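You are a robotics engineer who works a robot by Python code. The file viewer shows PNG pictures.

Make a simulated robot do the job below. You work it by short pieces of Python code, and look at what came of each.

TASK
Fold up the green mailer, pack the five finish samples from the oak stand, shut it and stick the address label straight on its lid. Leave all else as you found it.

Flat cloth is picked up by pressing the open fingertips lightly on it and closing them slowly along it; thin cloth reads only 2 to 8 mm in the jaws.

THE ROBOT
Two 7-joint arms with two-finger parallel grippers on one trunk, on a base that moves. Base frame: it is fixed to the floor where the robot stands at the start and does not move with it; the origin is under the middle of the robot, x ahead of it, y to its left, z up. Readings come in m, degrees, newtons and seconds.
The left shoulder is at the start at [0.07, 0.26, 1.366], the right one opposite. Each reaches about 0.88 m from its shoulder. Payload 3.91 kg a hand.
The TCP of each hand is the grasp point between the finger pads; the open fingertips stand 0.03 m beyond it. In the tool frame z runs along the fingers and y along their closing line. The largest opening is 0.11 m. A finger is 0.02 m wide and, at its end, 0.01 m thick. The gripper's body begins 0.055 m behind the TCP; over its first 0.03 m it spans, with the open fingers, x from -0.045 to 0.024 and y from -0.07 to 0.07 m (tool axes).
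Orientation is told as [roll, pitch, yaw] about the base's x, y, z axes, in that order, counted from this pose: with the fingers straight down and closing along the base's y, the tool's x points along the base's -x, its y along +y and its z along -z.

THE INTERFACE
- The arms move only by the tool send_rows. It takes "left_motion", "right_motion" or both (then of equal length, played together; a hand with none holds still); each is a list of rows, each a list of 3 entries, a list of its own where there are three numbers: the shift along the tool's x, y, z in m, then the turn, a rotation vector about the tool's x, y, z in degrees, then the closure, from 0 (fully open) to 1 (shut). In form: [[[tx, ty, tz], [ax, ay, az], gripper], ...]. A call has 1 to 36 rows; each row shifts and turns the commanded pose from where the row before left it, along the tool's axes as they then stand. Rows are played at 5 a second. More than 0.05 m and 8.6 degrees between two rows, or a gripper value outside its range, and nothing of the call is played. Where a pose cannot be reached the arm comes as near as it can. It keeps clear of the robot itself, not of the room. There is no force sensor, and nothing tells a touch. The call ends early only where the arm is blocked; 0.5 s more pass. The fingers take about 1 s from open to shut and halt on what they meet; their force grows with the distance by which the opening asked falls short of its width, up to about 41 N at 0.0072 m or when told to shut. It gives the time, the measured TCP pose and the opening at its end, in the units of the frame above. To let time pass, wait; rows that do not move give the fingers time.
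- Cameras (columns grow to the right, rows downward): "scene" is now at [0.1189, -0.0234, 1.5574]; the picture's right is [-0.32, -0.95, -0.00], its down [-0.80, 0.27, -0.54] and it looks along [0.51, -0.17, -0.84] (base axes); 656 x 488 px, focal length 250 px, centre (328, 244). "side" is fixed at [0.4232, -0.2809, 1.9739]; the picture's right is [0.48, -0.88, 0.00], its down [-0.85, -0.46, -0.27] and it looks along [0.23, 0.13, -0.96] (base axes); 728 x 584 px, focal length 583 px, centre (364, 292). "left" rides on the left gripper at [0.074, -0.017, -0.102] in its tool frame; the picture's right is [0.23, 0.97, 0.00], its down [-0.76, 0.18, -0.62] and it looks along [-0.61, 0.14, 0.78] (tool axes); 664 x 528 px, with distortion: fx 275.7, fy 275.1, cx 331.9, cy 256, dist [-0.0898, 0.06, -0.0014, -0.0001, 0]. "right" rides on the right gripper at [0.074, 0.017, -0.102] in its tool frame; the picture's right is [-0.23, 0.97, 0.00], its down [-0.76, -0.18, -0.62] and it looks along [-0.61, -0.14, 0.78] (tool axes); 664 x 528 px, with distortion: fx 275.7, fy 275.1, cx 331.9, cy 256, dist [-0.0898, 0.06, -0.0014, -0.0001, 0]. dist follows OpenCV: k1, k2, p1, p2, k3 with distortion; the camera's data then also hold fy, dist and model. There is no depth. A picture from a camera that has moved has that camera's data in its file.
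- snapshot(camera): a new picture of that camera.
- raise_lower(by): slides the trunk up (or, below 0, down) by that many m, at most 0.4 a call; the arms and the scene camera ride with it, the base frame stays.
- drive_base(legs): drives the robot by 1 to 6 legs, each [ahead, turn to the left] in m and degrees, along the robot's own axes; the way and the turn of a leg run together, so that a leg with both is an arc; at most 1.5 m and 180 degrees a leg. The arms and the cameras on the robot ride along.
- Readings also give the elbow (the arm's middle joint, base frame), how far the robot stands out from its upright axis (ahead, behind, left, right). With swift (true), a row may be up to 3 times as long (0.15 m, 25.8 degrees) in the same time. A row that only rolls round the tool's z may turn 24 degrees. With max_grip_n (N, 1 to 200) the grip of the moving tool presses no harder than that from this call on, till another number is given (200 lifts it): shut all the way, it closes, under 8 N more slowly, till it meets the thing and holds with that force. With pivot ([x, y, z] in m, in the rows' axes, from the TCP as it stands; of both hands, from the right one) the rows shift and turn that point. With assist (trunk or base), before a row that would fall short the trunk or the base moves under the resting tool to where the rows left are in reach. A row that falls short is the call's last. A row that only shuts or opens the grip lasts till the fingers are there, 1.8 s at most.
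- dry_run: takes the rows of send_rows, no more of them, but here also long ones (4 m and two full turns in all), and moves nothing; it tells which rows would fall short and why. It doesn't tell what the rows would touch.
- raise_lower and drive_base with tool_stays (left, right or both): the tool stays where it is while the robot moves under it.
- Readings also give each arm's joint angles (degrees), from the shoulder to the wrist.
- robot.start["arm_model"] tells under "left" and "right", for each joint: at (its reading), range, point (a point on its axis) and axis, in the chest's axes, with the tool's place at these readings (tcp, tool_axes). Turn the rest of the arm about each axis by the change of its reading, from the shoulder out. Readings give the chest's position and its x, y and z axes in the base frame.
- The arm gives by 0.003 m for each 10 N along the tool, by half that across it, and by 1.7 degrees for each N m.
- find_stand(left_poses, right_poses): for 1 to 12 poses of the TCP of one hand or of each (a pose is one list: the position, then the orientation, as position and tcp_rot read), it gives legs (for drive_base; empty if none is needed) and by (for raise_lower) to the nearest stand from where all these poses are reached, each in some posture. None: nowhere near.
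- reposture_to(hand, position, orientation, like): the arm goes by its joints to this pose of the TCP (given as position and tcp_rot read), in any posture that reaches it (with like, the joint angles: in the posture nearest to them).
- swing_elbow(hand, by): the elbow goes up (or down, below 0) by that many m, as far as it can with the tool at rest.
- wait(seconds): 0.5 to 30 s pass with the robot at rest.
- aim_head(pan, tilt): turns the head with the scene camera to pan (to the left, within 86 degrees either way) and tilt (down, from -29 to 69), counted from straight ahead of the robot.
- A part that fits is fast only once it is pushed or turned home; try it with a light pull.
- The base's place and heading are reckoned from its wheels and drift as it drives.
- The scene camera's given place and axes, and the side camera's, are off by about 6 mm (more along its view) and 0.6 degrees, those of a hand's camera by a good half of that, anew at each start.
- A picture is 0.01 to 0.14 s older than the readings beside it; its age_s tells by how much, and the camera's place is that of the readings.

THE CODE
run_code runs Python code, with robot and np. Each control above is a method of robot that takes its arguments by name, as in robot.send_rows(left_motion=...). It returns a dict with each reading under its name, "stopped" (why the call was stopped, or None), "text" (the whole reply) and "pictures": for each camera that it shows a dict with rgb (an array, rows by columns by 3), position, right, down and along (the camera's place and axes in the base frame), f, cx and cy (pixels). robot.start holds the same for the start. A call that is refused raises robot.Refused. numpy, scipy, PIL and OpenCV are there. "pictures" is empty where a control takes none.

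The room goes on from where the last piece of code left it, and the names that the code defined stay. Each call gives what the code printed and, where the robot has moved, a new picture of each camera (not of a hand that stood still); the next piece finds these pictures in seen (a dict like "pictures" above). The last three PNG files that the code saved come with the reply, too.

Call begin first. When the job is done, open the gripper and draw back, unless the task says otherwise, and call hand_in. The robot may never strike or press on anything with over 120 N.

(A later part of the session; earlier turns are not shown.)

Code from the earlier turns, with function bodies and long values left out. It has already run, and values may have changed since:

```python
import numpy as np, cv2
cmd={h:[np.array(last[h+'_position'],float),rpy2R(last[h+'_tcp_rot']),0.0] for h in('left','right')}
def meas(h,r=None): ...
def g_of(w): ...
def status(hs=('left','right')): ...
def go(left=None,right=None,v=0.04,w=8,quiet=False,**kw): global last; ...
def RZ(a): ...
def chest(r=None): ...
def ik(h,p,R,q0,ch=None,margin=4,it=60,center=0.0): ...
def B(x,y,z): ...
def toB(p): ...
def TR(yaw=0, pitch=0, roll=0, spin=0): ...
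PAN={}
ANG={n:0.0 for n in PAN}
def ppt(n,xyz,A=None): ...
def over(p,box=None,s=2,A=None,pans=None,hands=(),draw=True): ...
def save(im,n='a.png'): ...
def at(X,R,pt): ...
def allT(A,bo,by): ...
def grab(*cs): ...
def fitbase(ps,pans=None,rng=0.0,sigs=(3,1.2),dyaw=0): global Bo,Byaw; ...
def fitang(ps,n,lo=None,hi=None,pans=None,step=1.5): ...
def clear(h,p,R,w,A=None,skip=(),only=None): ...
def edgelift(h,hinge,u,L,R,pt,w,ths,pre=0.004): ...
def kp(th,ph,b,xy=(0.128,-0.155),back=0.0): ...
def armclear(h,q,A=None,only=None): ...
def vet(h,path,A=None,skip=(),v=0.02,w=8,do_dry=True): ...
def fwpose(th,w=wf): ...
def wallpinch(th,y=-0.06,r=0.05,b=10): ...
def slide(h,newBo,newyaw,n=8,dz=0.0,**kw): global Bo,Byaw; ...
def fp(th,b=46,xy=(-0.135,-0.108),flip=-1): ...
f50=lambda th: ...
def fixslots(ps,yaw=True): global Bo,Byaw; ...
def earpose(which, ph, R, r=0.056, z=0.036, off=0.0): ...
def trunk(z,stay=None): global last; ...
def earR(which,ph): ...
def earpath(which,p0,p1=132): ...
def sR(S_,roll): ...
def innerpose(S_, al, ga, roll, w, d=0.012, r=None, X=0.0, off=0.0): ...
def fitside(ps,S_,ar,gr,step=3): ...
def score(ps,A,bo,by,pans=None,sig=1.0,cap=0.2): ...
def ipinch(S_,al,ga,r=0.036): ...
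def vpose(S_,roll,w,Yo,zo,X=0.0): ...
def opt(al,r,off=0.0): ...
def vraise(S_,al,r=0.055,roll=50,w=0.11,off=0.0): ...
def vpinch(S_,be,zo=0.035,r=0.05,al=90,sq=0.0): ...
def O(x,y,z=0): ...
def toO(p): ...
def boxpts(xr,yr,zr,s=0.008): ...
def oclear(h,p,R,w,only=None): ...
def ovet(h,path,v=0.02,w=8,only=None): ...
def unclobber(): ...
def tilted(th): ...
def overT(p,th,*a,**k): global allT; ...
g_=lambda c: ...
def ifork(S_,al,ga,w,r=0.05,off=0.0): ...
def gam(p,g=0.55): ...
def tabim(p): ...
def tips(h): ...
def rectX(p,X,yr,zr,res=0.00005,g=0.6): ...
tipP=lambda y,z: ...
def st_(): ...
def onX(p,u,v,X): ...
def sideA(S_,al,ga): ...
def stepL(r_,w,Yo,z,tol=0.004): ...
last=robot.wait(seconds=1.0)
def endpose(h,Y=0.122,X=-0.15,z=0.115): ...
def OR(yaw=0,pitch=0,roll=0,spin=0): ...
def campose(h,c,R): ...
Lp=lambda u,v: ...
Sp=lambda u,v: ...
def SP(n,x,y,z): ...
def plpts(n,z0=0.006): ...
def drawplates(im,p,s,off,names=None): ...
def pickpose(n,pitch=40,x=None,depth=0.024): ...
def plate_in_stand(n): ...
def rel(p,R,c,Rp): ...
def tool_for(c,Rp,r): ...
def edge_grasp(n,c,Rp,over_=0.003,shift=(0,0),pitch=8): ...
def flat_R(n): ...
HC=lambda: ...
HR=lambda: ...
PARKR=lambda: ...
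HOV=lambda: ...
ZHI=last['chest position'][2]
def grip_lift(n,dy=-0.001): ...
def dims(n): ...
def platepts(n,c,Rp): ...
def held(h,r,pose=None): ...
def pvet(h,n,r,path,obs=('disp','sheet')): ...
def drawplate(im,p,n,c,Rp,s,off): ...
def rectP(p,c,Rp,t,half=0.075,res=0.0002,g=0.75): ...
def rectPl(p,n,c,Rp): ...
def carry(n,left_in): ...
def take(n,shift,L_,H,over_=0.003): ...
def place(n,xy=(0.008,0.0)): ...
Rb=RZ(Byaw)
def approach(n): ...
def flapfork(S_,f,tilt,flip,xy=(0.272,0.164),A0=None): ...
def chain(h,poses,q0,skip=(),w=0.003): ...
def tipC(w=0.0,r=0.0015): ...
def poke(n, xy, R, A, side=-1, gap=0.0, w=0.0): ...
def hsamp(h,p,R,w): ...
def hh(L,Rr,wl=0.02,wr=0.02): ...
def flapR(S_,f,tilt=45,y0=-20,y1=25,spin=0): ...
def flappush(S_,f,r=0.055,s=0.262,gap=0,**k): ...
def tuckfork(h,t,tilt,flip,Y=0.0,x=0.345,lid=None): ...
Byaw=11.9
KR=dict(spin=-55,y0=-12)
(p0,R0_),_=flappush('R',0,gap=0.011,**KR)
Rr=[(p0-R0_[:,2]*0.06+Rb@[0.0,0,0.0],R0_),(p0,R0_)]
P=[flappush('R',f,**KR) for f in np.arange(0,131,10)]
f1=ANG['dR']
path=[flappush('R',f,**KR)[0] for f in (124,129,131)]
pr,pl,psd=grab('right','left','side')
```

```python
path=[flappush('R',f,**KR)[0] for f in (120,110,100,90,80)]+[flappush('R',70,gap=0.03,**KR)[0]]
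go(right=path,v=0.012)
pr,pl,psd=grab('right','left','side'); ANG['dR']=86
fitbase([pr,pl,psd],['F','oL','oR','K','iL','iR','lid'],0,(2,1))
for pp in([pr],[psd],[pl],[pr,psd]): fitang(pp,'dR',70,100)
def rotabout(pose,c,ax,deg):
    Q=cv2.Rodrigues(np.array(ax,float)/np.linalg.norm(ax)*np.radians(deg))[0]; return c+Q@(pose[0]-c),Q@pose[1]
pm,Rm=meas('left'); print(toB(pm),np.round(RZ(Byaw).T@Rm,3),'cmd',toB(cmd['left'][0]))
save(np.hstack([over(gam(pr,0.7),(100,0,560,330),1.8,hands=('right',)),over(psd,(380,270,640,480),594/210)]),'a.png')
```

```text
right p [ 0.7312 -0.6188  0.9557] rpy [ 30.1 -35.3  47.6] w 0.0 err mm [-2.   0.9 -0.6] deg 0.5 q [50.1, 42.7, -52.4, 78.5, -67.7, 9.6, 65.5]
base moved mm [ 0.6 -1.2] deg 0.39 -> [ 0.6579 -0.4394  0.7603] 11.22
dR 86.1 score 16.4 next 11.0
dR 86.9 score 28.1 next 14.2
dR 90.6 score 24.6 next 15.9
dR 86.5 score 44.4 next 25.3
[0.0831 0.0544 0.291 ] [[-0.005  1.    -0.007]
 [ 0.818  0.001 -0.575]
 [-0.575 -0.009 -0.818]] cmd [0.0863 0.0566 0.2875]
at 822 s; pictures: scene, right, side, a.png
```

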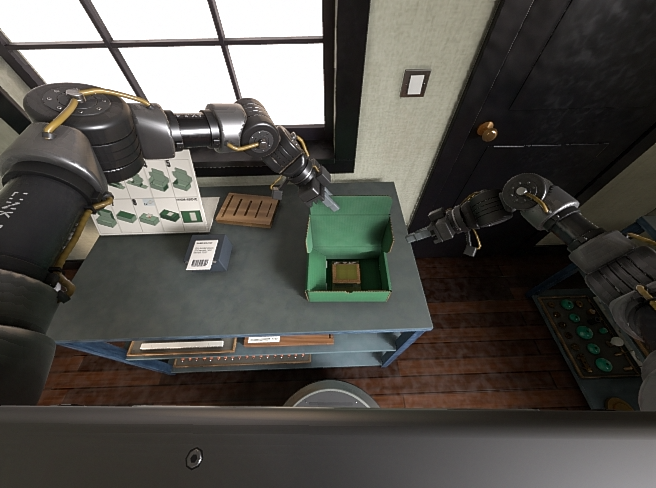

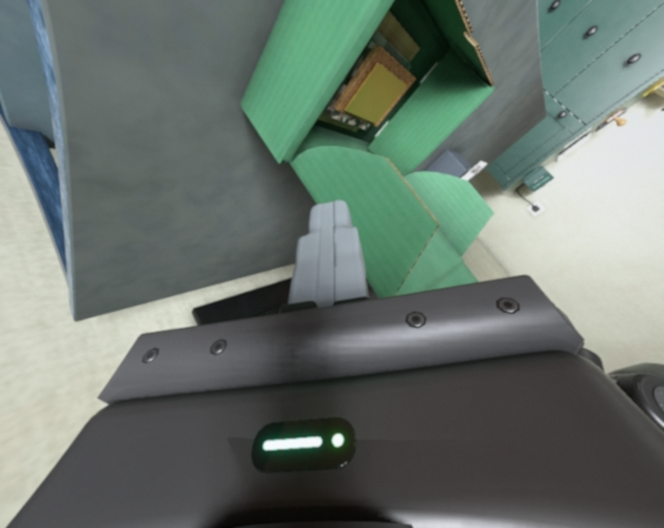

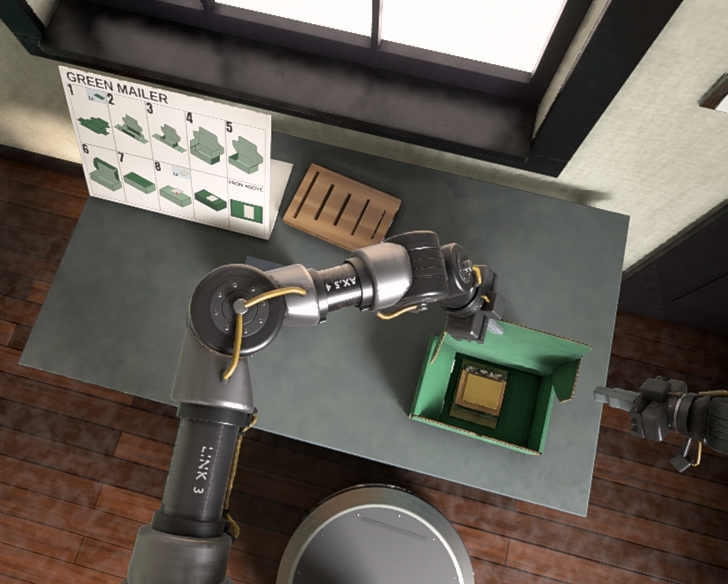

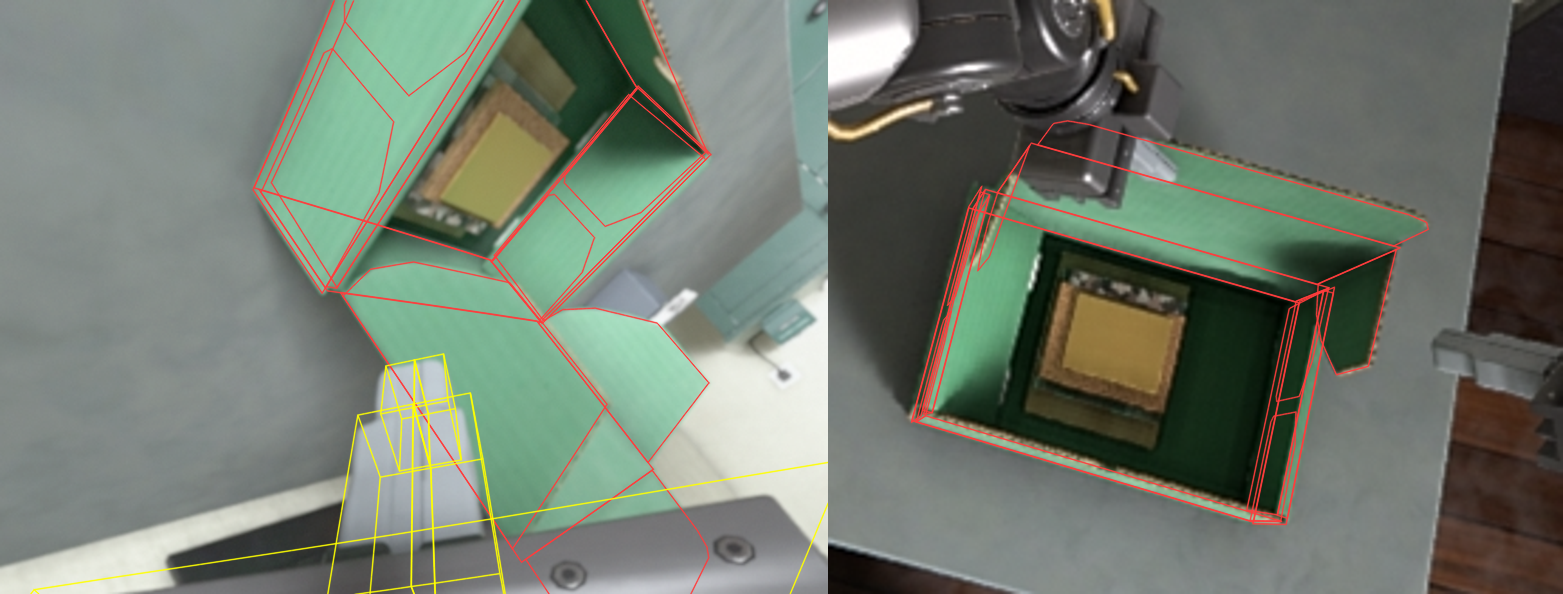

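```python
ANG.update(dR=86.5,dL=86,lid=0,tuck=0)
pm,Rm=meas('left'); off=cmd['left'][0]-pm; Rc0=cmd['left'][1]
cc=B(toB(pm)[0],0,0.2367); ax=RZ(Byaw)@np.array([0,-1,0.])
def tk(t): 
    p,R=rotabout((pm,Rc0),cc,ax,t); return p+off+np.array([0,0,-0.001*min(1,t/40)]),R
P=[((tk(t)[0]-off,tk(t)[1]),{**ANG,'tuck':t}) for t in np.arange(0,103,6)]
print(chain('left',P,last['left_joint angles'],skip=('tuck',)))
path=[tk(t) for t in np.arange(6,103,6)]
assert vet('left',path,skip=tuple(PAN))
print(hh(path[-1],cmd['right']))
go(left=path[:9],v=0.015,w=5); ANG['tuck']=54
pr,psd=grab('right','side')
save(np.hstack([over(gam(pr,0.7),(100,0,560,330),1.8),over(psd,(380,270,640,480),594/210)]),'a.png')
```

```text
(np.float64(0.0), (10.1, 'dL', 'body', 17), (58, 'oL', 'j6', 17), array([  89.,   15., -101.,   76.,  -47.,   16.,   68.]), array([ 24.,  18., -71.,  90.,  35.,   1., -68.]), array([ 81.,  38.,  46.,  34.,  36.,  67., 104.]))
left n 17 ik 0.0 [ 37.  20. -97.  86.  55.  -6. -56.] clear (6.3, 'dL', 'body', 16) arm (55, 'oL', 'j6', 16)
every row is in reach
189
left p [ 0.6857 -0.3774  1.0282] rpy [  58.5  -20.2 -108.1] w 0.0022 err mm [-2.8 -1.8  3.8] deg 1.1 q [81.1, 23.8, -118.8, 110.4, 4.7, -46.3, 26.8]
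at 826 s; pictures: scene, left, side, a.png
```

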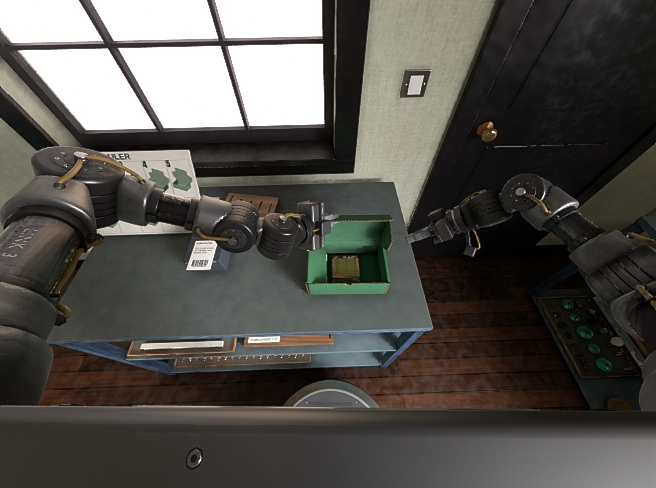

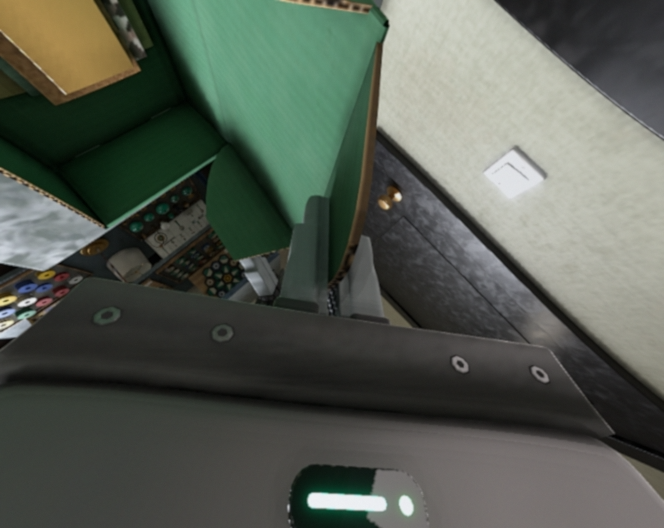

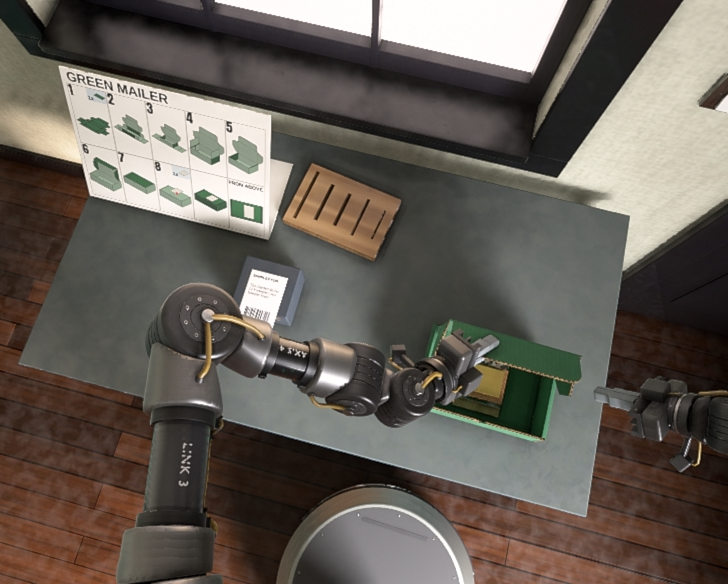

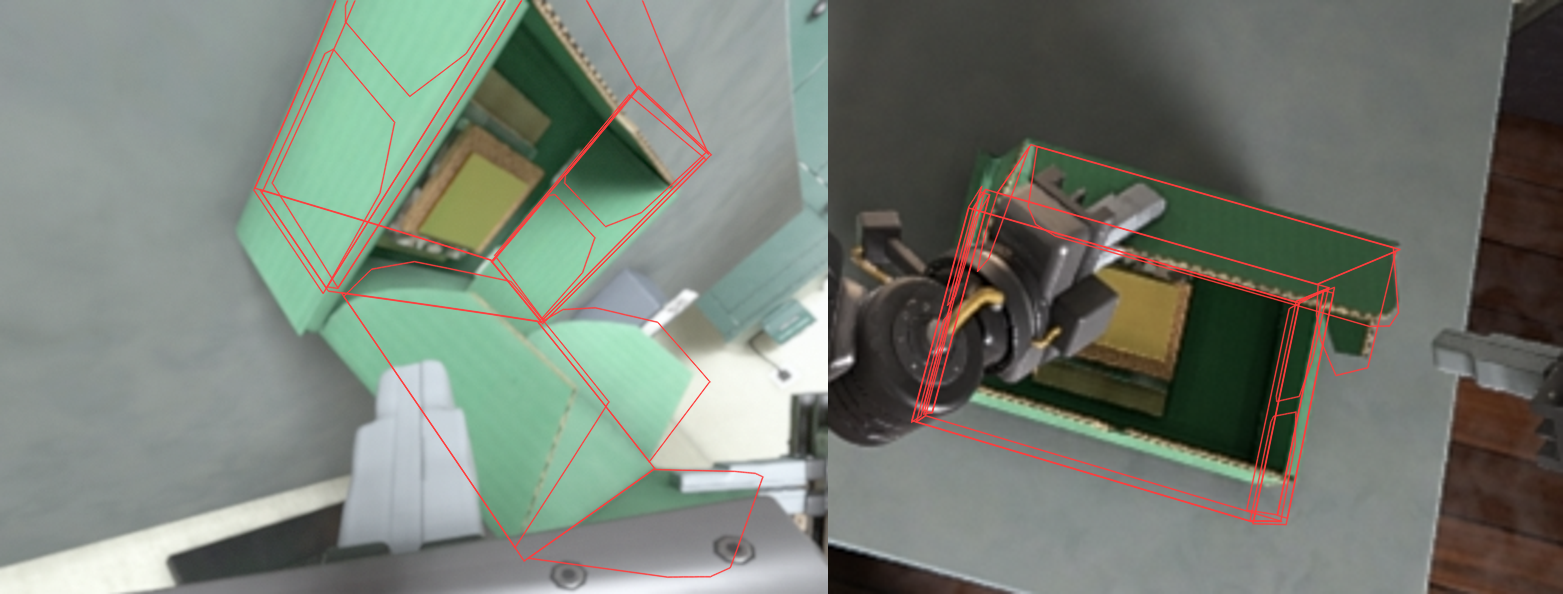

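```python
pl=grab('left')
Bo=B(0.026,0,0); ANG.update(lid=10,tuck=44)
fitbase([pr,psd,pl],['F','oL','oR','iL','iR'],0.012,(3,2,1),dyaw=4)
fitang([pr,psd,pl],'lid',0,25,pans=['lid','dL','dR']); fitang([pr,psd,pl],'tuck',30,60)
print(toB(meas('left')[0]),np.round(RZ(Byaw).T@meas('left')[1],3)); print('crease',toB(ppt('lid',(0.3167,0,0.00125))))
save(np.hstack([over(gam(pr,0.7),(100,0,560,330),1.8),over(psd,(380,270,640,480),594/210)]),'a.png'); save(over(gam(pl,0.7),(0,0,560,330),2),'b.png')
```

```text
base moved mm [0.9 0.6] deg 0.32 -> [ 0.6842 -0.4335  0.7603] 11.54
lid 9.4 score 104.3 next -11.8
tuck 39.4 score 60.7 next 43.8
[0.0127 0.0547 0.2679] [[ 0.464  0.6    0.652]
 [ 0.816 -0.003 -0.579]
 [-0.345  0.8   -0.49 ]]
crease [ 0.0557 -0.      0.2346]
at 826 s; pictures: a.png, b.png
```

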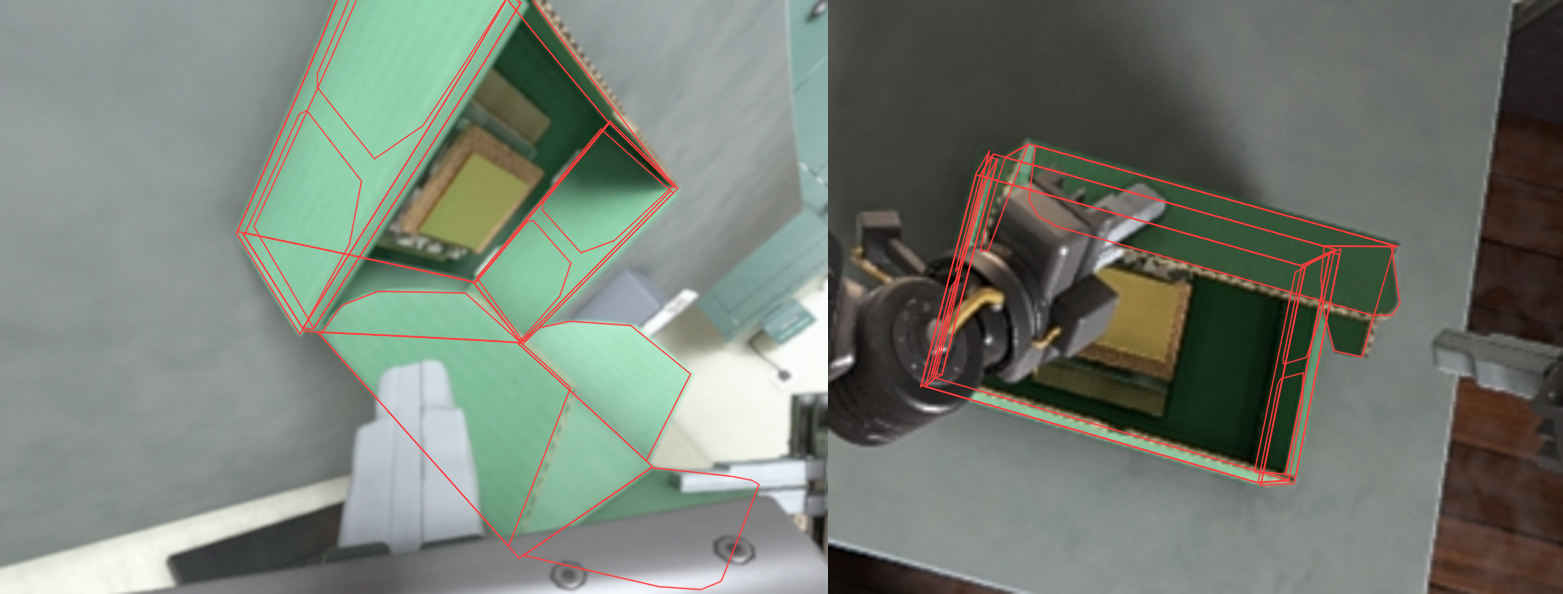

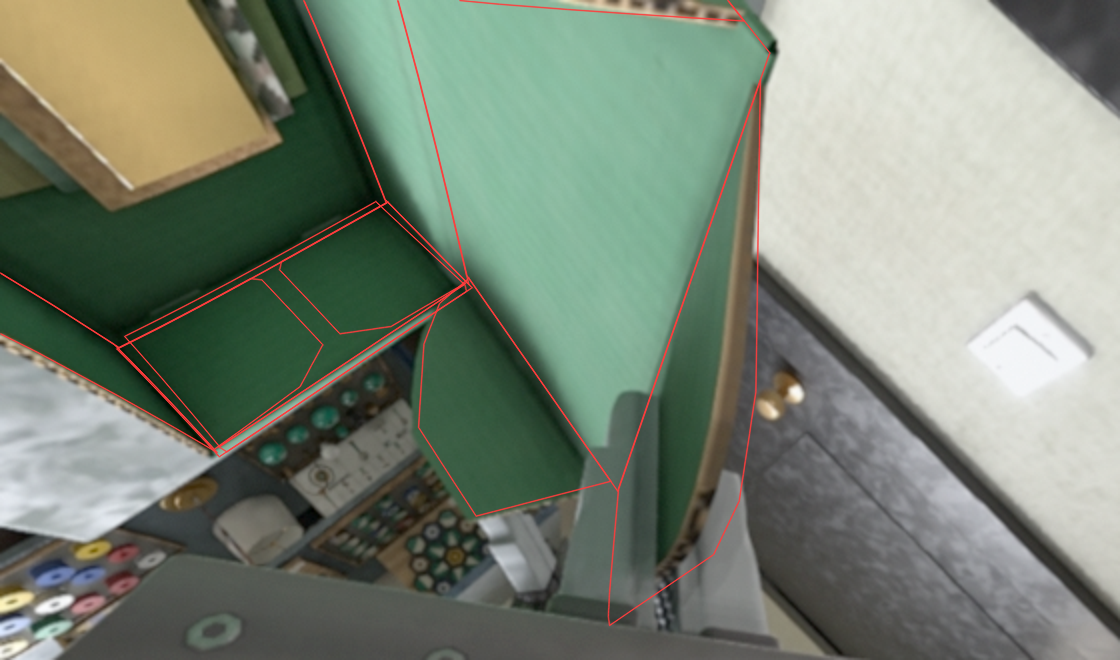

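```python
ANG['tuck']=43.7
Rh=TR(pitch=30); ph=at(B(-0.04,-0.1228,0.045),Rh,(0,0,0.03))
Rr=[(B(-0.06,-0.22,0.22),TR(pitch=15,roll=25,spin=25),g_of(0.035)),(ph-Rh[:,2]*0.085,Rh),(ph-Rh[:,2]*0.06,Rh),(ph,Rh)]
print(vet('right',Rr), [hh(cmd['left'],x,0.003,0.035) for x in Rr])
print(clear('right',ph,Rh,0.035)[:6])
```

```text
right n 16 ik 0.0056 [ 49.  32. -87. 100. -46. -61. 129.] clear (6.2, 'F', 'fing+', 14) arm (83, 'dR', 'j6', 15)
every row is in reach
True [231, 135, 136, 146]
[(6.2, 'F', 'fing+'), (12.7, 'oR', 'fing-'), (12.7, 'oR', 'tip-'), (12.7, 'rR', 'fing-'), (13.0, 'iR', 'fing+'), (13.0, 'iR', 'tip+')]
at 826 s; pictures: scene, side
```

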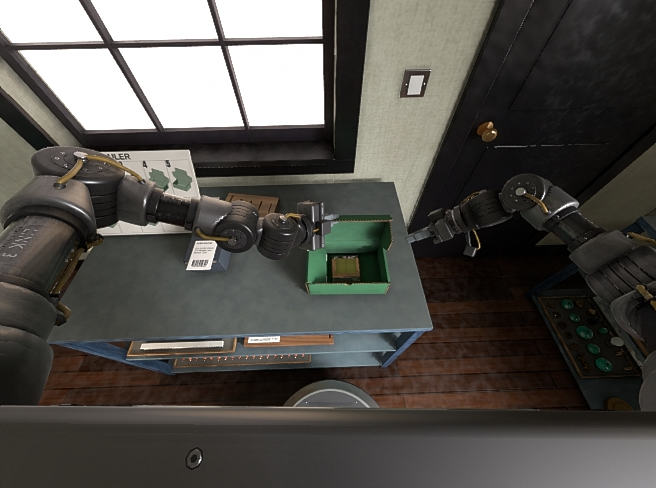

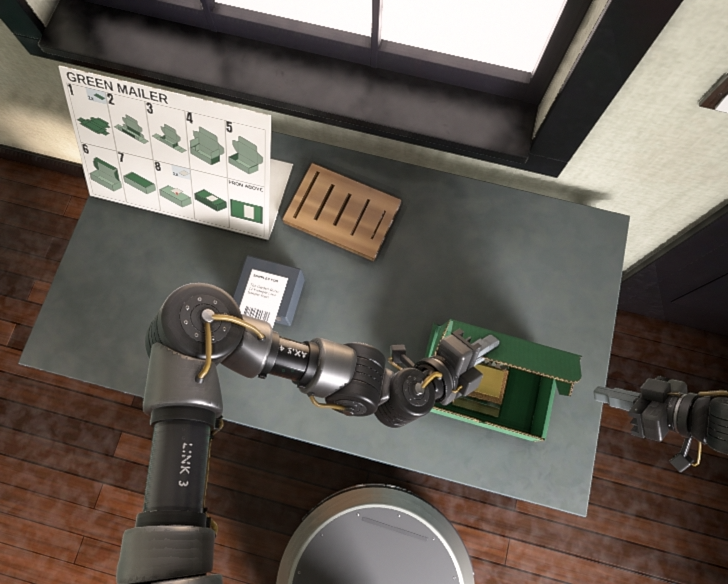

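```python
ph=at(B(-0.031,-0.1228,0.045),Rh,(0,0,0.03))
Rr=[(B(-0.06,-0.22,0.22),TR(pitch=15,roll=25,spin=25),g_of(0.035)),(ph-Rh[:,2]*0.085,Rh),(ph-Rh[:,2]*0.06,Rh)]
assert vet('right',Rr+[(ph,Rh)]); go(right=Rr,v=0.03)
pr=grab('right'); save(over(gam(pr,0.7),(100,0,560,330),2.2,hands=('right',)),'a.png')
```

```text
right n 16 ik 0.0028 [ 49.  31. -86.  99. -46. -60. 128.] clear (12.7, 'oR', 'fing-', 15) arm (74, 'dR', 'j6', 15)
every row is in reach
right p [ 0.633  -0.5679  0.8799] rpy [ -0.1 -30.   11.4] w 0.0345 err mm [-1.3  1.1 -3.3] deg 0.2 q [54.9, 30.4, -86.8, 110.4, -72.6, -62.0, 156.9]
at 829 s; pictures: scene, right, side, a.png
```

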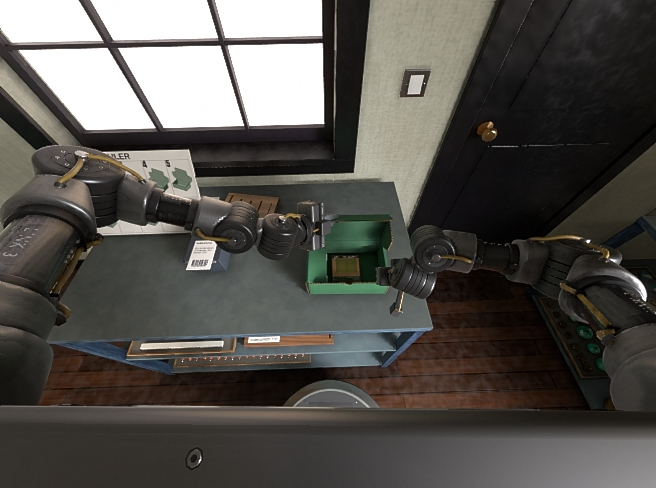

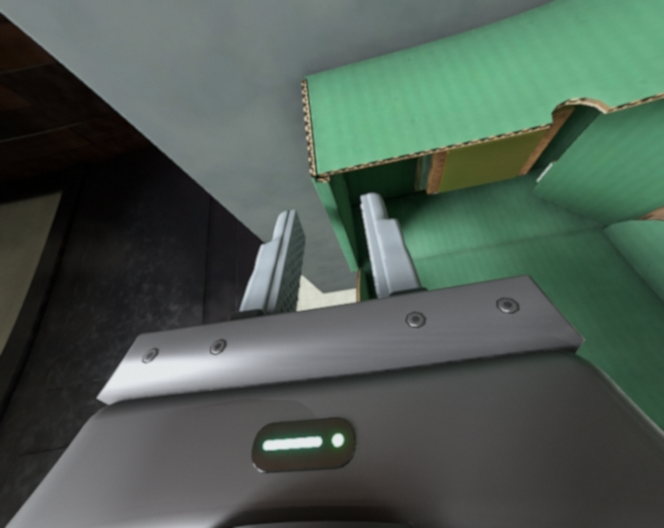

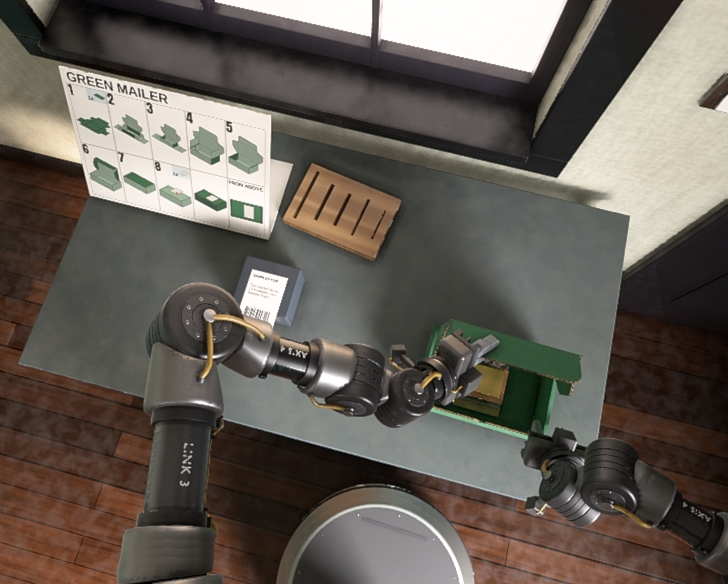

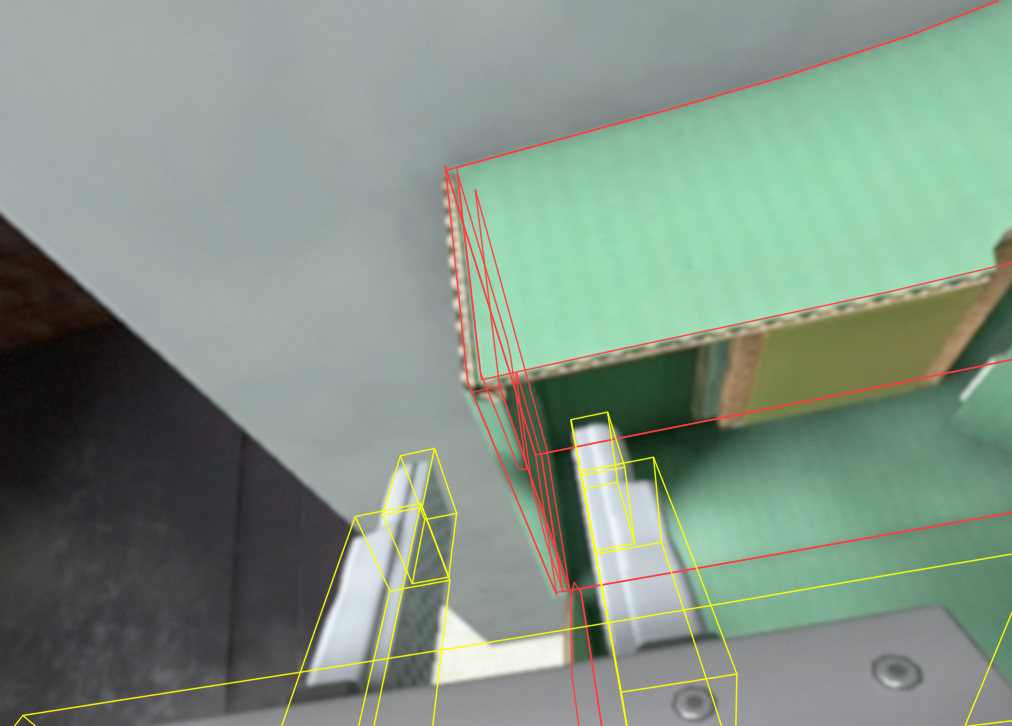

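```python
go(right=[(ph,Rh)],v=0.015,quiet=True); go(right=[(None,None,1.0)],max_grip_n=25)
pm,Rm=meas('left'); Rc0=cmd['left'][1]; off=cmd['left'][0]-pm
A0={**ANG,'lid':9.4,'tuck':43.7}; Rt,tt=allT(A0,Bo,Byaw)['tuck']; relp=Rt.T@(pm-tt); relR=Rt.T@Rc0
print('rel',relp,np.round(relR,3))
def tk(th,t):
    Rt,tt=allT({**ANG,'lid':th,'tuck':t},Bo,Byaw)['tuck']; return Rt@relp+tt+off,Rt@relR
ths=np.linspace(9.4,-2,11)[1:]; ts=np.linspace(43.7,101,11)[1:]
P=[((tk(a,b)[0]-off,tk(a,b)[1]),{**ANG,'lid':a,'tuck':b}) for a,b in zip(ths,ts)]
print(chain('left',P,last['left_joint angles'],skip=('tuck',)),hh(P[-1][0],cmd['right']))
path=[tk(a,b) for a,b in zip(ths,ts)]
assert vet('left',path,skip=tuple(PAN))
go(left=path,v=0.012,w=4); ANG.update(lid=-2,tuck=101)
print(np.round(RZ(Byaw).T@meas('left')[1],3)); status(['right'])
pr,psd=grab('right','side')
save(np.hstack([over(gam(pr,0.7),(100,0,560,330),1.8),over(psd,(380,270,640,480),594/210)]),'a.png')
```

```text
right p [ 0.6623 -0.5623  0.8295] rpy [  0.  -29.9  11.3] w 0.0088 err mm [-1.4  0.7 -1.8] deg 0.3 q [52.9, 30.8, -92.1, 98.7, -45.7, -58.6, 132.6]
rel [0.3708 0.0549 0.0007] [[-0.577  0.016 -0.816]
 [ 0.817  0.009 -0.577]
 [-0.002 -1.    -0.018]]
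(np.float64(0.0), (10.4, 'dL', 'body', 9), (67, 'oL', 'j6', 9), array([  66.,   27., -104.,  109.,   10.,  -47.,    5.]), array([ 28.,  18., -72.,  86.,  34.,  -1., -63.]), array([ 94.,  41.,  43.,  35.,  50.,  68., 109.])) 119
left n 10 ik 0.0 [ 42.  19. -99.  82.  54.  -9. -49.] clear (-1.5, 'dL', 'body', 9) arm (53, 'dL', 'j6', 9)
every row is in reach
left p [ 0.7045 -0.3719  0.9899] rpy [  97.2    5.1 -114.3] w 0.0022 err mm [-4.1 -0.4  4.3] deg 1.5 q [53.3, 16.5, -120.2, 82.5, 66.7, -19.8, -40.3]
[[ 0.583 -0.153  0.798]
 [ 0.807  0.002 -0.59 ]
 [ 0.089  0.988  0.125]]
right p [ 0.6625 -0.5623  0.8295] rpy [  0.  -29.4  11. ] w 0.0087 err mm [-1.2  0.7 -1.8] deg 0.8 q [53.5, 30.5, -92.5, 98.6, -46.9, -58.2, 134.3]
at 836 s; pictures: scene, right, left, side, a.png
```

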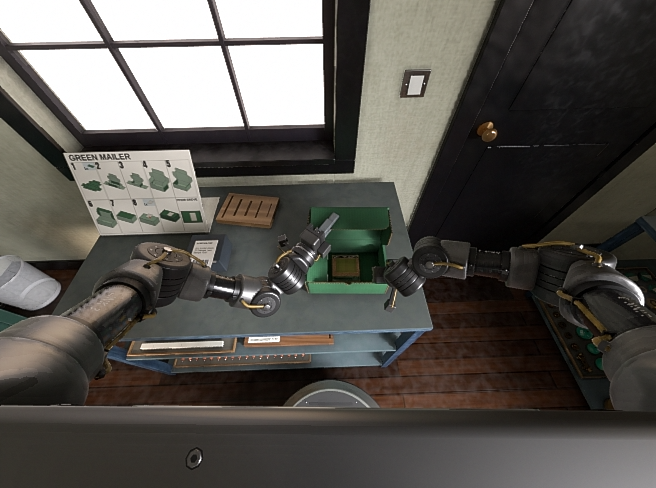

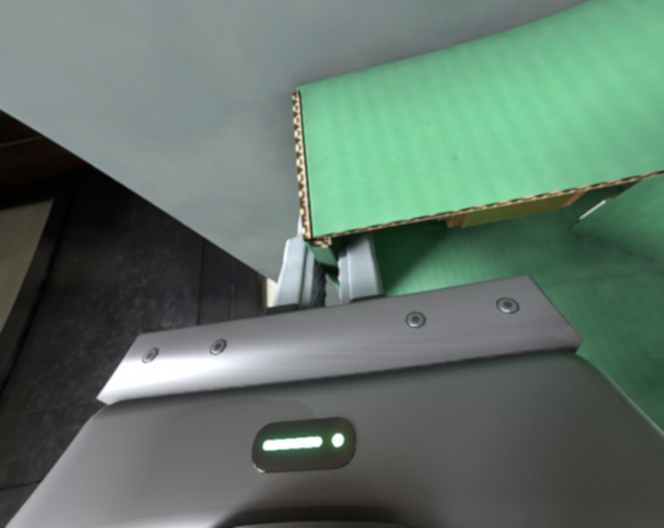

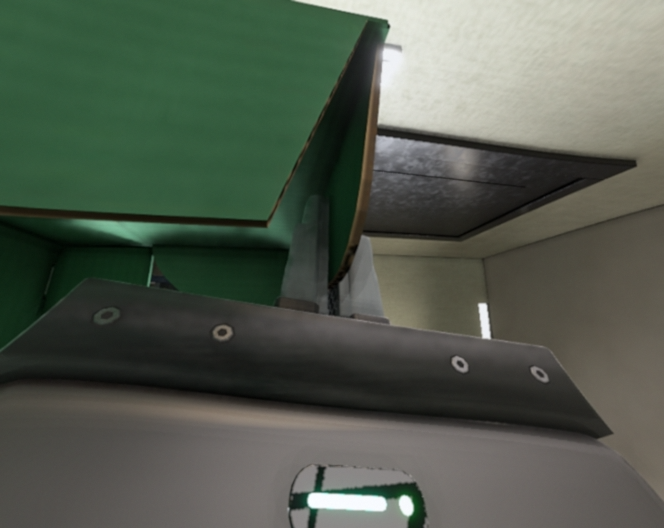

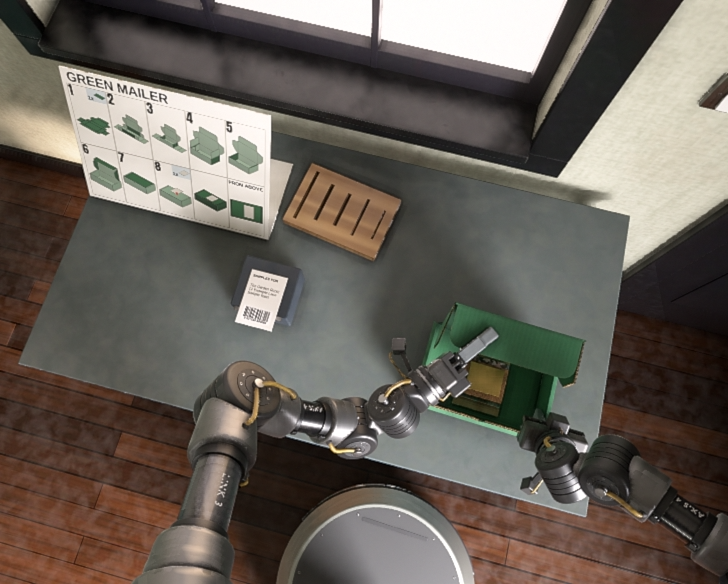

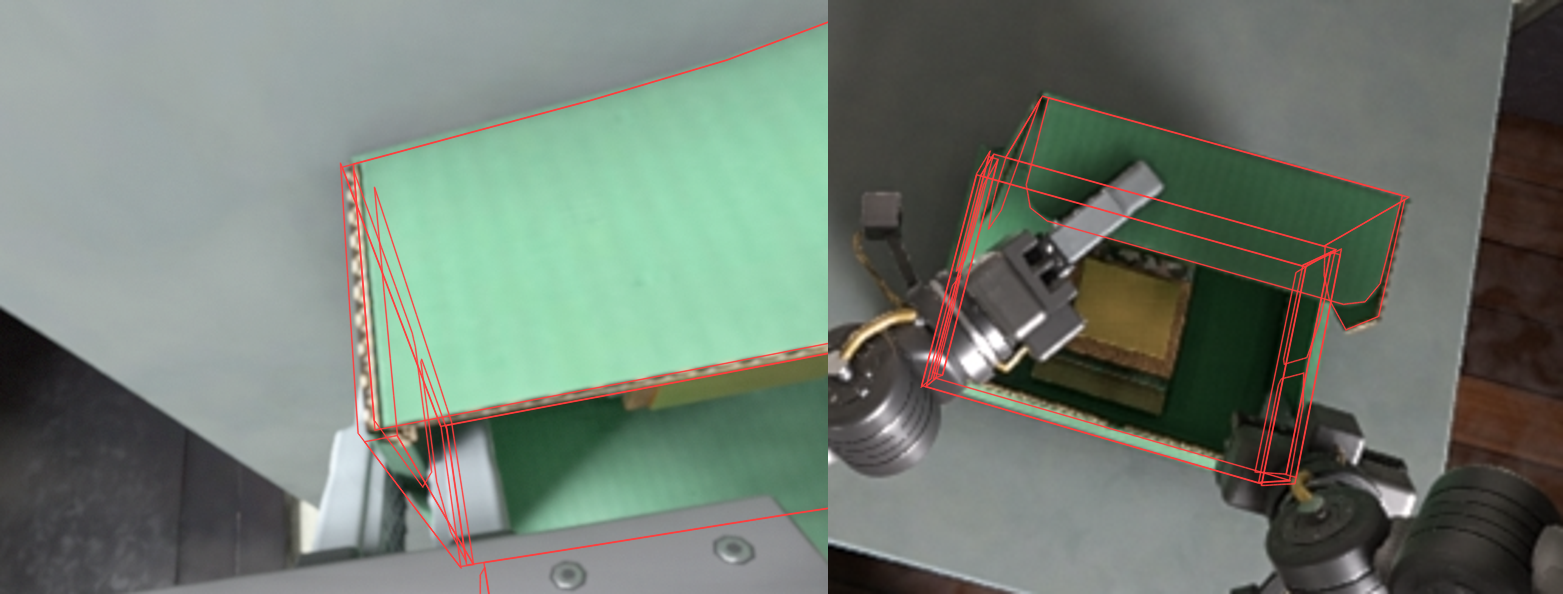

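```python
path=[tk(a,b) for a,b in zip(np.linspace(-2,0,6)[1:],np.linspace(101,64,6)[1:])]
go(left=path,v=0.012,w=6,quiet=True); ANG.update(lid=0,tuck=64)
go(left=[(None,None,g_of(0.025))],quiet=True)
p,R=cmd['left'][:2]; L=[(p-R[:,2]*0.08,R),(B(-0.12,0.14,0.30),TR(yaw=0,roll=-30,pitch=30,spin=-60),1.0)]
assert vet('left',L); print(hh(L[-1],cmd['right'])); go(left=L,v=0.025)
pr,pl,psd=grab('right','left','side')
fitang([pl,psd],'lid',-10,10,pans=['lid','dL','dR']); fitang([pl,psd],'tuck',50,80); fitang([pl,psd],'dL',70,100); fitang([pl,psd],'dR',70,100)
save(np.hstack([over(gam(pl,0.7),(100,0,560,330),1.8),over(psd,(380,270,640,480),594/210)]),'a.png')
```

```text
left n 12 ik 0.0 [  87.   33. -104.  138.  -49.  -45.  110.] clear (9.5, 'tuck', 'fing+', 0) arm (105, 'tuck', 'j6', 0)
every row is in reach
187
left p [ 0.5357 -0.3208  1.0657] rpy [ 15.2 -38.7 -62.1] w 0.0 err mm [-2.9 -0.5  5.4] deg 0.8 q [102.0, 27.9, -127.2, 138.2, -26.7, -45.0, 107.6]
lid -0.2 score 126.3 next 15.1
tuck 65.8 score 77.0 next 55.8
dL 84.2 score 44.9 next 24.8
dR 86.5 score 28.2 next 11.9
at 842 s; pictures: scene, left, side, a.png
```

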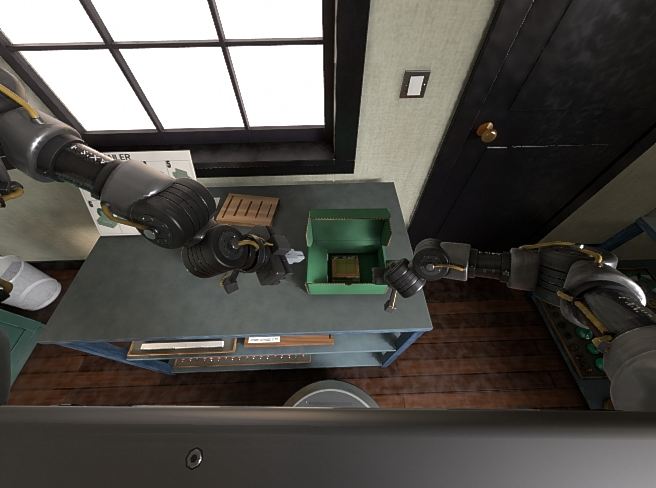

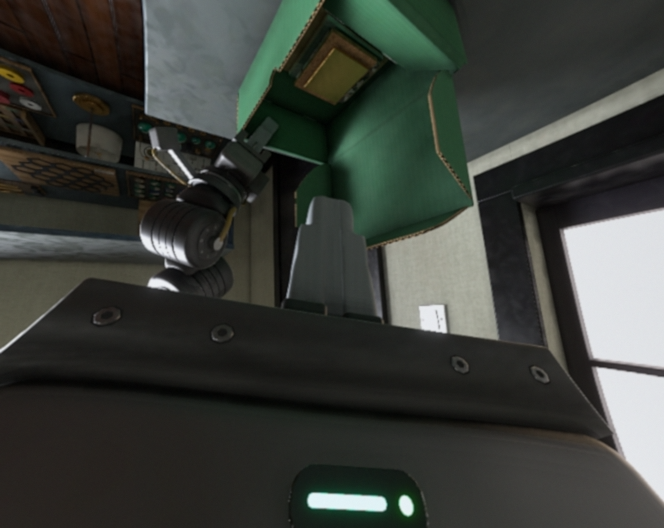

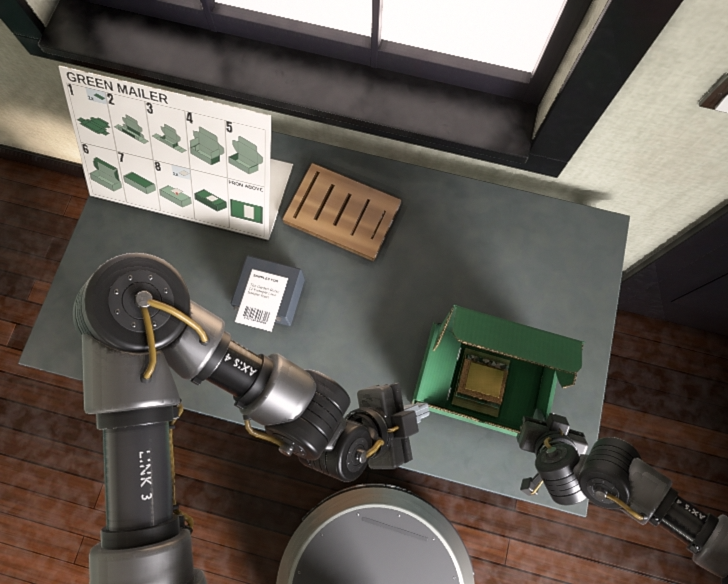

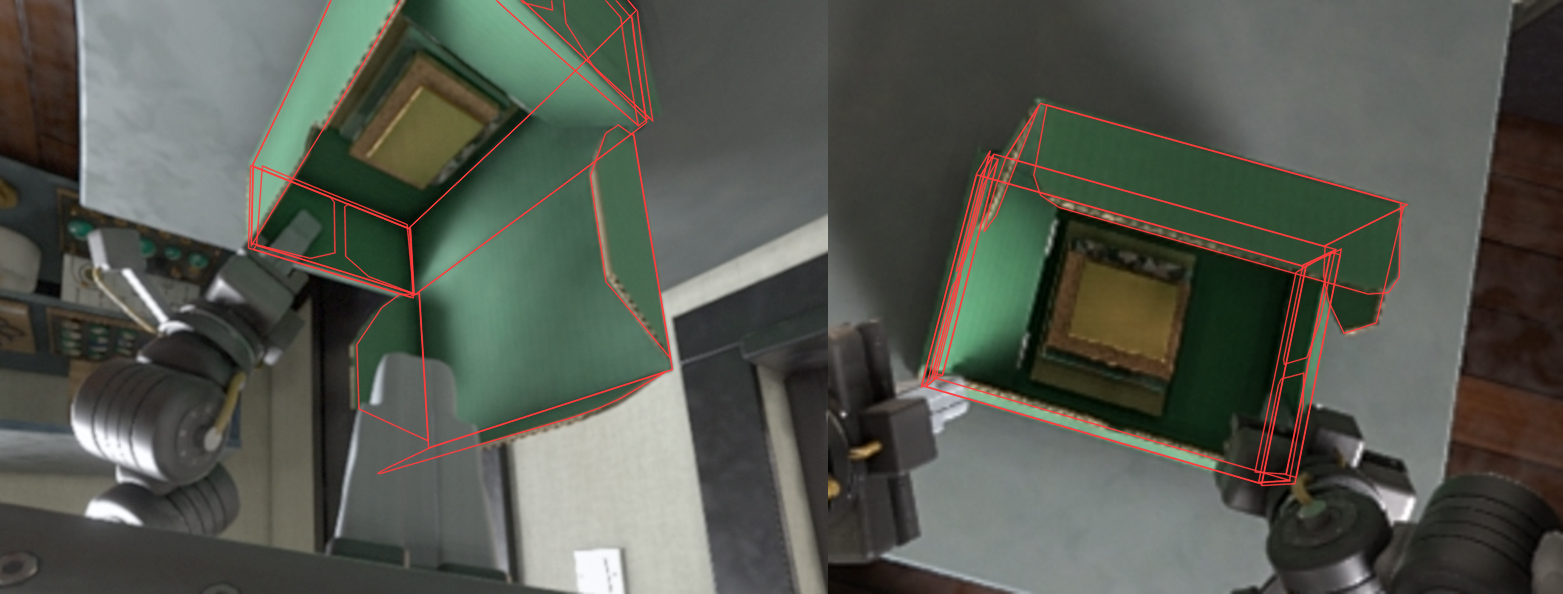

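```python
ANG.update(lid=0,tuck=65.8,dL=84.5,dR=86.5)
def tuckpush(th,t,r=0.052,Y=0.0,gap=0,R=None):
    A={**ANG,'lid':th,'tuck':t}
    return poke('tuck',(0.3167+r,Y),R if R is not None else RPU,A,gap=gap),A
SEQ=[(0,66),(8,67),(16,68),(24,70),(32,71.5),(40,73),(48,75),(50,82),(51,90),(52,98),(53,105),(58,105),(63,105),(68,104)]
cp,cR=chest()
for dz in(0,-0.08):
  ch=(cp+[0,0,dz],cR)
  for roll,pitch,spin in((-25,10,-30),(-25,15,-60),(-30,20,-90),(-30,20,0)):
    RPU=TR(roll=roll,pitch=pitch,spin=spin); q=np.array(last['left_joint angles']); qs=[];es=[]
    for a,b in SEQ:
        (p,R),A=tuckpush(a,b); q,e=ik('left',p,R,q,ch,center=4); qs.append(q); es.append(e)
    print(dz,roll,pitch,spin,round(max(es),4),np.round(qs[0]),np.round(qs[-1]),min((*clear('left',*tuckpush(a,b)[0],0,tuckpush(a,b)[1],skip=('tuck',))[0],a) for a,b in SEQ))
  for roll,spin in((0,0),(15,0),(25,0),(15,180)):
    R=TR(roll=roll,spin=spin); p=at(B(0.0826+0.011,0,0.045),R,(0,0,0.03)); q,e=ik('right',p,R,last['right_joint angles'],ch,it=150,center=4)
    print('  right',roll,spin,round(e,4),np.round(q),clear('right',p,R,0.08,{**ANG,'lid':48,'tuck':75},skip=('K',))[:2])
```

```text
0 -25 10 -30 0.0 [ 87.   8. -95.  80. -57.  -4. 130.] [ 52.  11. -80.  90. -58. -36. 115.] (2.4, 'F', 'tip+', 68)
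0 -25 15 -60 0.0 [  89.    9. -100.   85.  -52.   -8.  102.] [ 52.  13. -83.  94. -52. -41.  82.] (-1.6, 'F', 'tip+', 68)
0 -30 20 -90 0.0 [  87.   12. -100.   91.  -46.  -14.   69.] [ 45.  16. -78.  96. -43. -44.  37.] (1.7, 'F', 'tip-', 68)
0 -30 20 0 0.0 [ 77.  13. -82.  89. -59. -21. 151.] [ 30.  11. -55.  95. -52. -51. 111.] (1.6, 'F', 'tip+', 68)
  right 0 0 0.0 [ 51. -13. -16.  23. -18. -75.  36.] [(0.1, 'lid', 'fing+'), (0.1, 'lid', 'fing-')]
  right 15 0 0.0001 [  70.  -10. -134.   19.  -41.   38.  143.] [(0.0, 'lid', 'fing-'), (1.0, 'lid', 'tip+')]
  right 25 0 0.0 [  68.   -5. -121.   21.  -40.   37.  134.] [(0.1, 'lid', 'fing-'), (1.1, 'lid', 'tip+')]
  right 15 180 0.0 [  71.   -9. -135.   22.  -39.   37.  -35.] [(0.0, 'lid', 'fing+'), (1.0, 'lid', 'tip-')]
-0.08 -25 10 -30 0.0 [ 97.   8. -96.  84. -60.   4. 137.] [ 68.  11. -89. 101. -62. -29. 136.] (2.4, 'F', 'tip+', 68)
-0.08 -25 15 -60 0.0 [ 100.    9. -100.   88.  -54.   -1.  109.] [ 69.  12. -93. 104. -58. -35. 105.] (-1.6, 'F', 'tip+', 68)
-0.08 -30 20 -90 0.0 [  98.   12. -100.   95.  -49.   -8.   78.] [ 63.  15. -89. 107. -52. -41.  64.] (1.7, 'F', 'tip-', 68)
-0.08 -30 20 0 0.0023 [ 86.  13. -81.  92. -64. -15. 160.] [ 51.  14. -72. 106. -64. -46. 147.] (1.6, 'F', 'tip+', 68)
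  right 0 0 0.0001 [  80.  -16. -133.   24.  -61.   31.  141.] [(0.1, 'lid', 'fing+'), (0.1, 'lid', 'fing-')]
  right 15 0 0.0 [ 75.  -2. -93.  30. -68.   7. 121.] [(0.0, 'lid', 'fing-'), (1.0, 'lid', 'tip+')]
  right 25 0 0.0 [ 72.   5. -87.  36. -64.  10. 118.] [(0.1, 'lid', 'fing-'), (1.1, 'lid', 'tip+')]
  right 15 180 0.0 [  78.   -0. -106.   38.  -61.   16.  -49.] [(0.0, 'lid', 'fing+'), (1.0, 'lid', 'tip-')]
at 842 s; pictures: none, as the robot has not moved
```

```python
nb=B(-0.035,0,0)
slide('right',nb,Byaw,n=7,v=0.006,quiet=True)
go(right=[(None,None,g_of(0.035))],quiet=True,max_grip_n=200)
p,R=cmd['right'][:2]; Rr=[(p-R[:,2]*0.07,R),(B(-0.06,-0.22,0.24),TR(pitch=10,roll=25,spin=20),g_of(0.08))]
assert vet('right',Rr); go(right=Rr,v=0.025)
trunk(ZHI-0.07,stay='both')
RPU=TR(roll=-17,pitch=8,spin=-20)
(p,R),A=tuckpush(0,66,gap=0.03)
L=[(B(-0.03,0.05,0.34),R),(p,R)]; assert vet('left',L); go(left=L,v=0.03)
pr,pl,psd=grab('right','left','side')
fitbase([pr,pl,psd],['F','oL','oR','iL','iR','lid'],0,(3,2,1))
fitang([pr,pl,psd],'lid',-10,10,pans=['lid','dL','dR','tuck']); fitang([pr,pl,psd],'tuck',50,80)
save(np.hstack([over(gam(pl,0.7),(100,0,560,330),1.8,hands=('left',)),over(gam(pr,0.7),(100,0,560,330),1.8)]),'a.png')
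```

```text
right n 12 ik 0.0052 [ 68.  60. -82. 117. -60.  -6. 118.] clear (12.7, 'oR', 'fing-', 0) arm (96, 'tuck', 'j5', 0)
right hand would fall short: row 4, 5, 6, 7 (row 4: the arm would meet the robot's body; short by 0.018 m and 4.0 degrees; another posture of the arm reaches the last pose; with assist the robot looks for a place from which the rows are in reach)
Traceback (most recent call last):
  File "code183", line 5, in <module>
    assert vet('right',Rr); go(right=Rr,v=0.025)
           ~~~^^^^^^^^^^^^
AssertionError
at 846 s; pictures: scene, right, side
```

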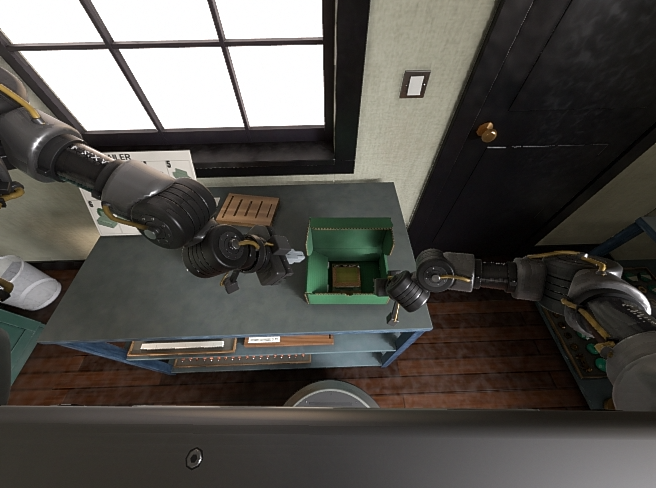

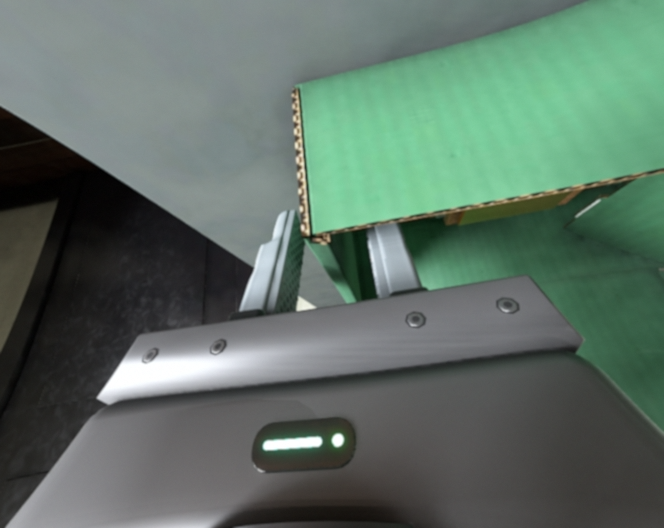

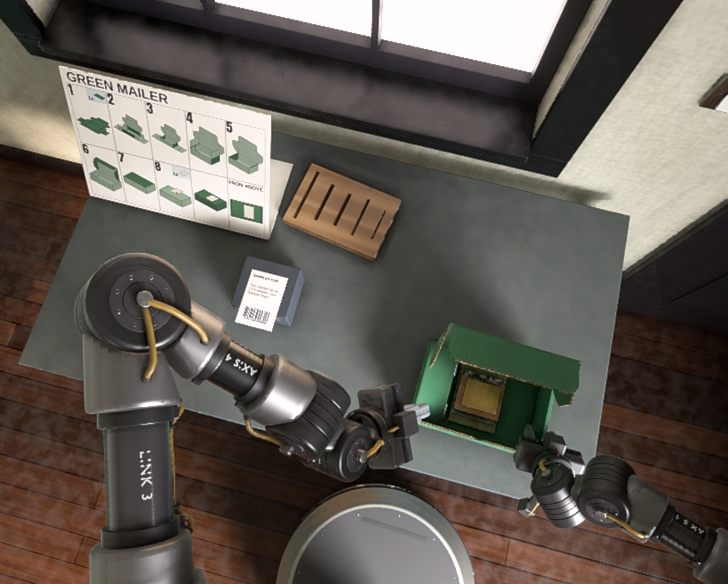

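```python
status(['right'])
Ra=TR(pitch=18)
Rr=[(at(B(-0.040,-0.1228,0.098),Ra,(0,0,0.03)),Ra),(B(-0.05,-0.17,0.16),TR(pitch=10,roll=18,spin=15)),(B(-0.04,-0.24,0.24),TR(pitch=10,roll=25,spin=20),g_of(0.08))]
ok=vet('right',Rr); print(ok)
```

```text
right p [ 0.6267 -0.5705  0.8312] rpy [ -0.2 -30.1  11.6] w 0.0349 err mm [-2.7 -0.5 -0.1] deg 0.2 q [50.9, 32.2, -93.1, 104.8, -47.1, -63.4, 135.8]
right n 12 ik 0.0 [ 70.  60. -82. 112. -60.  -3. 114.] clear (12.7, 'oR', 'tip-', 0) arm (68, 'tuck', 'j6', 2)
every row is in reach
True
at 846 s; pictures: scene, side
```

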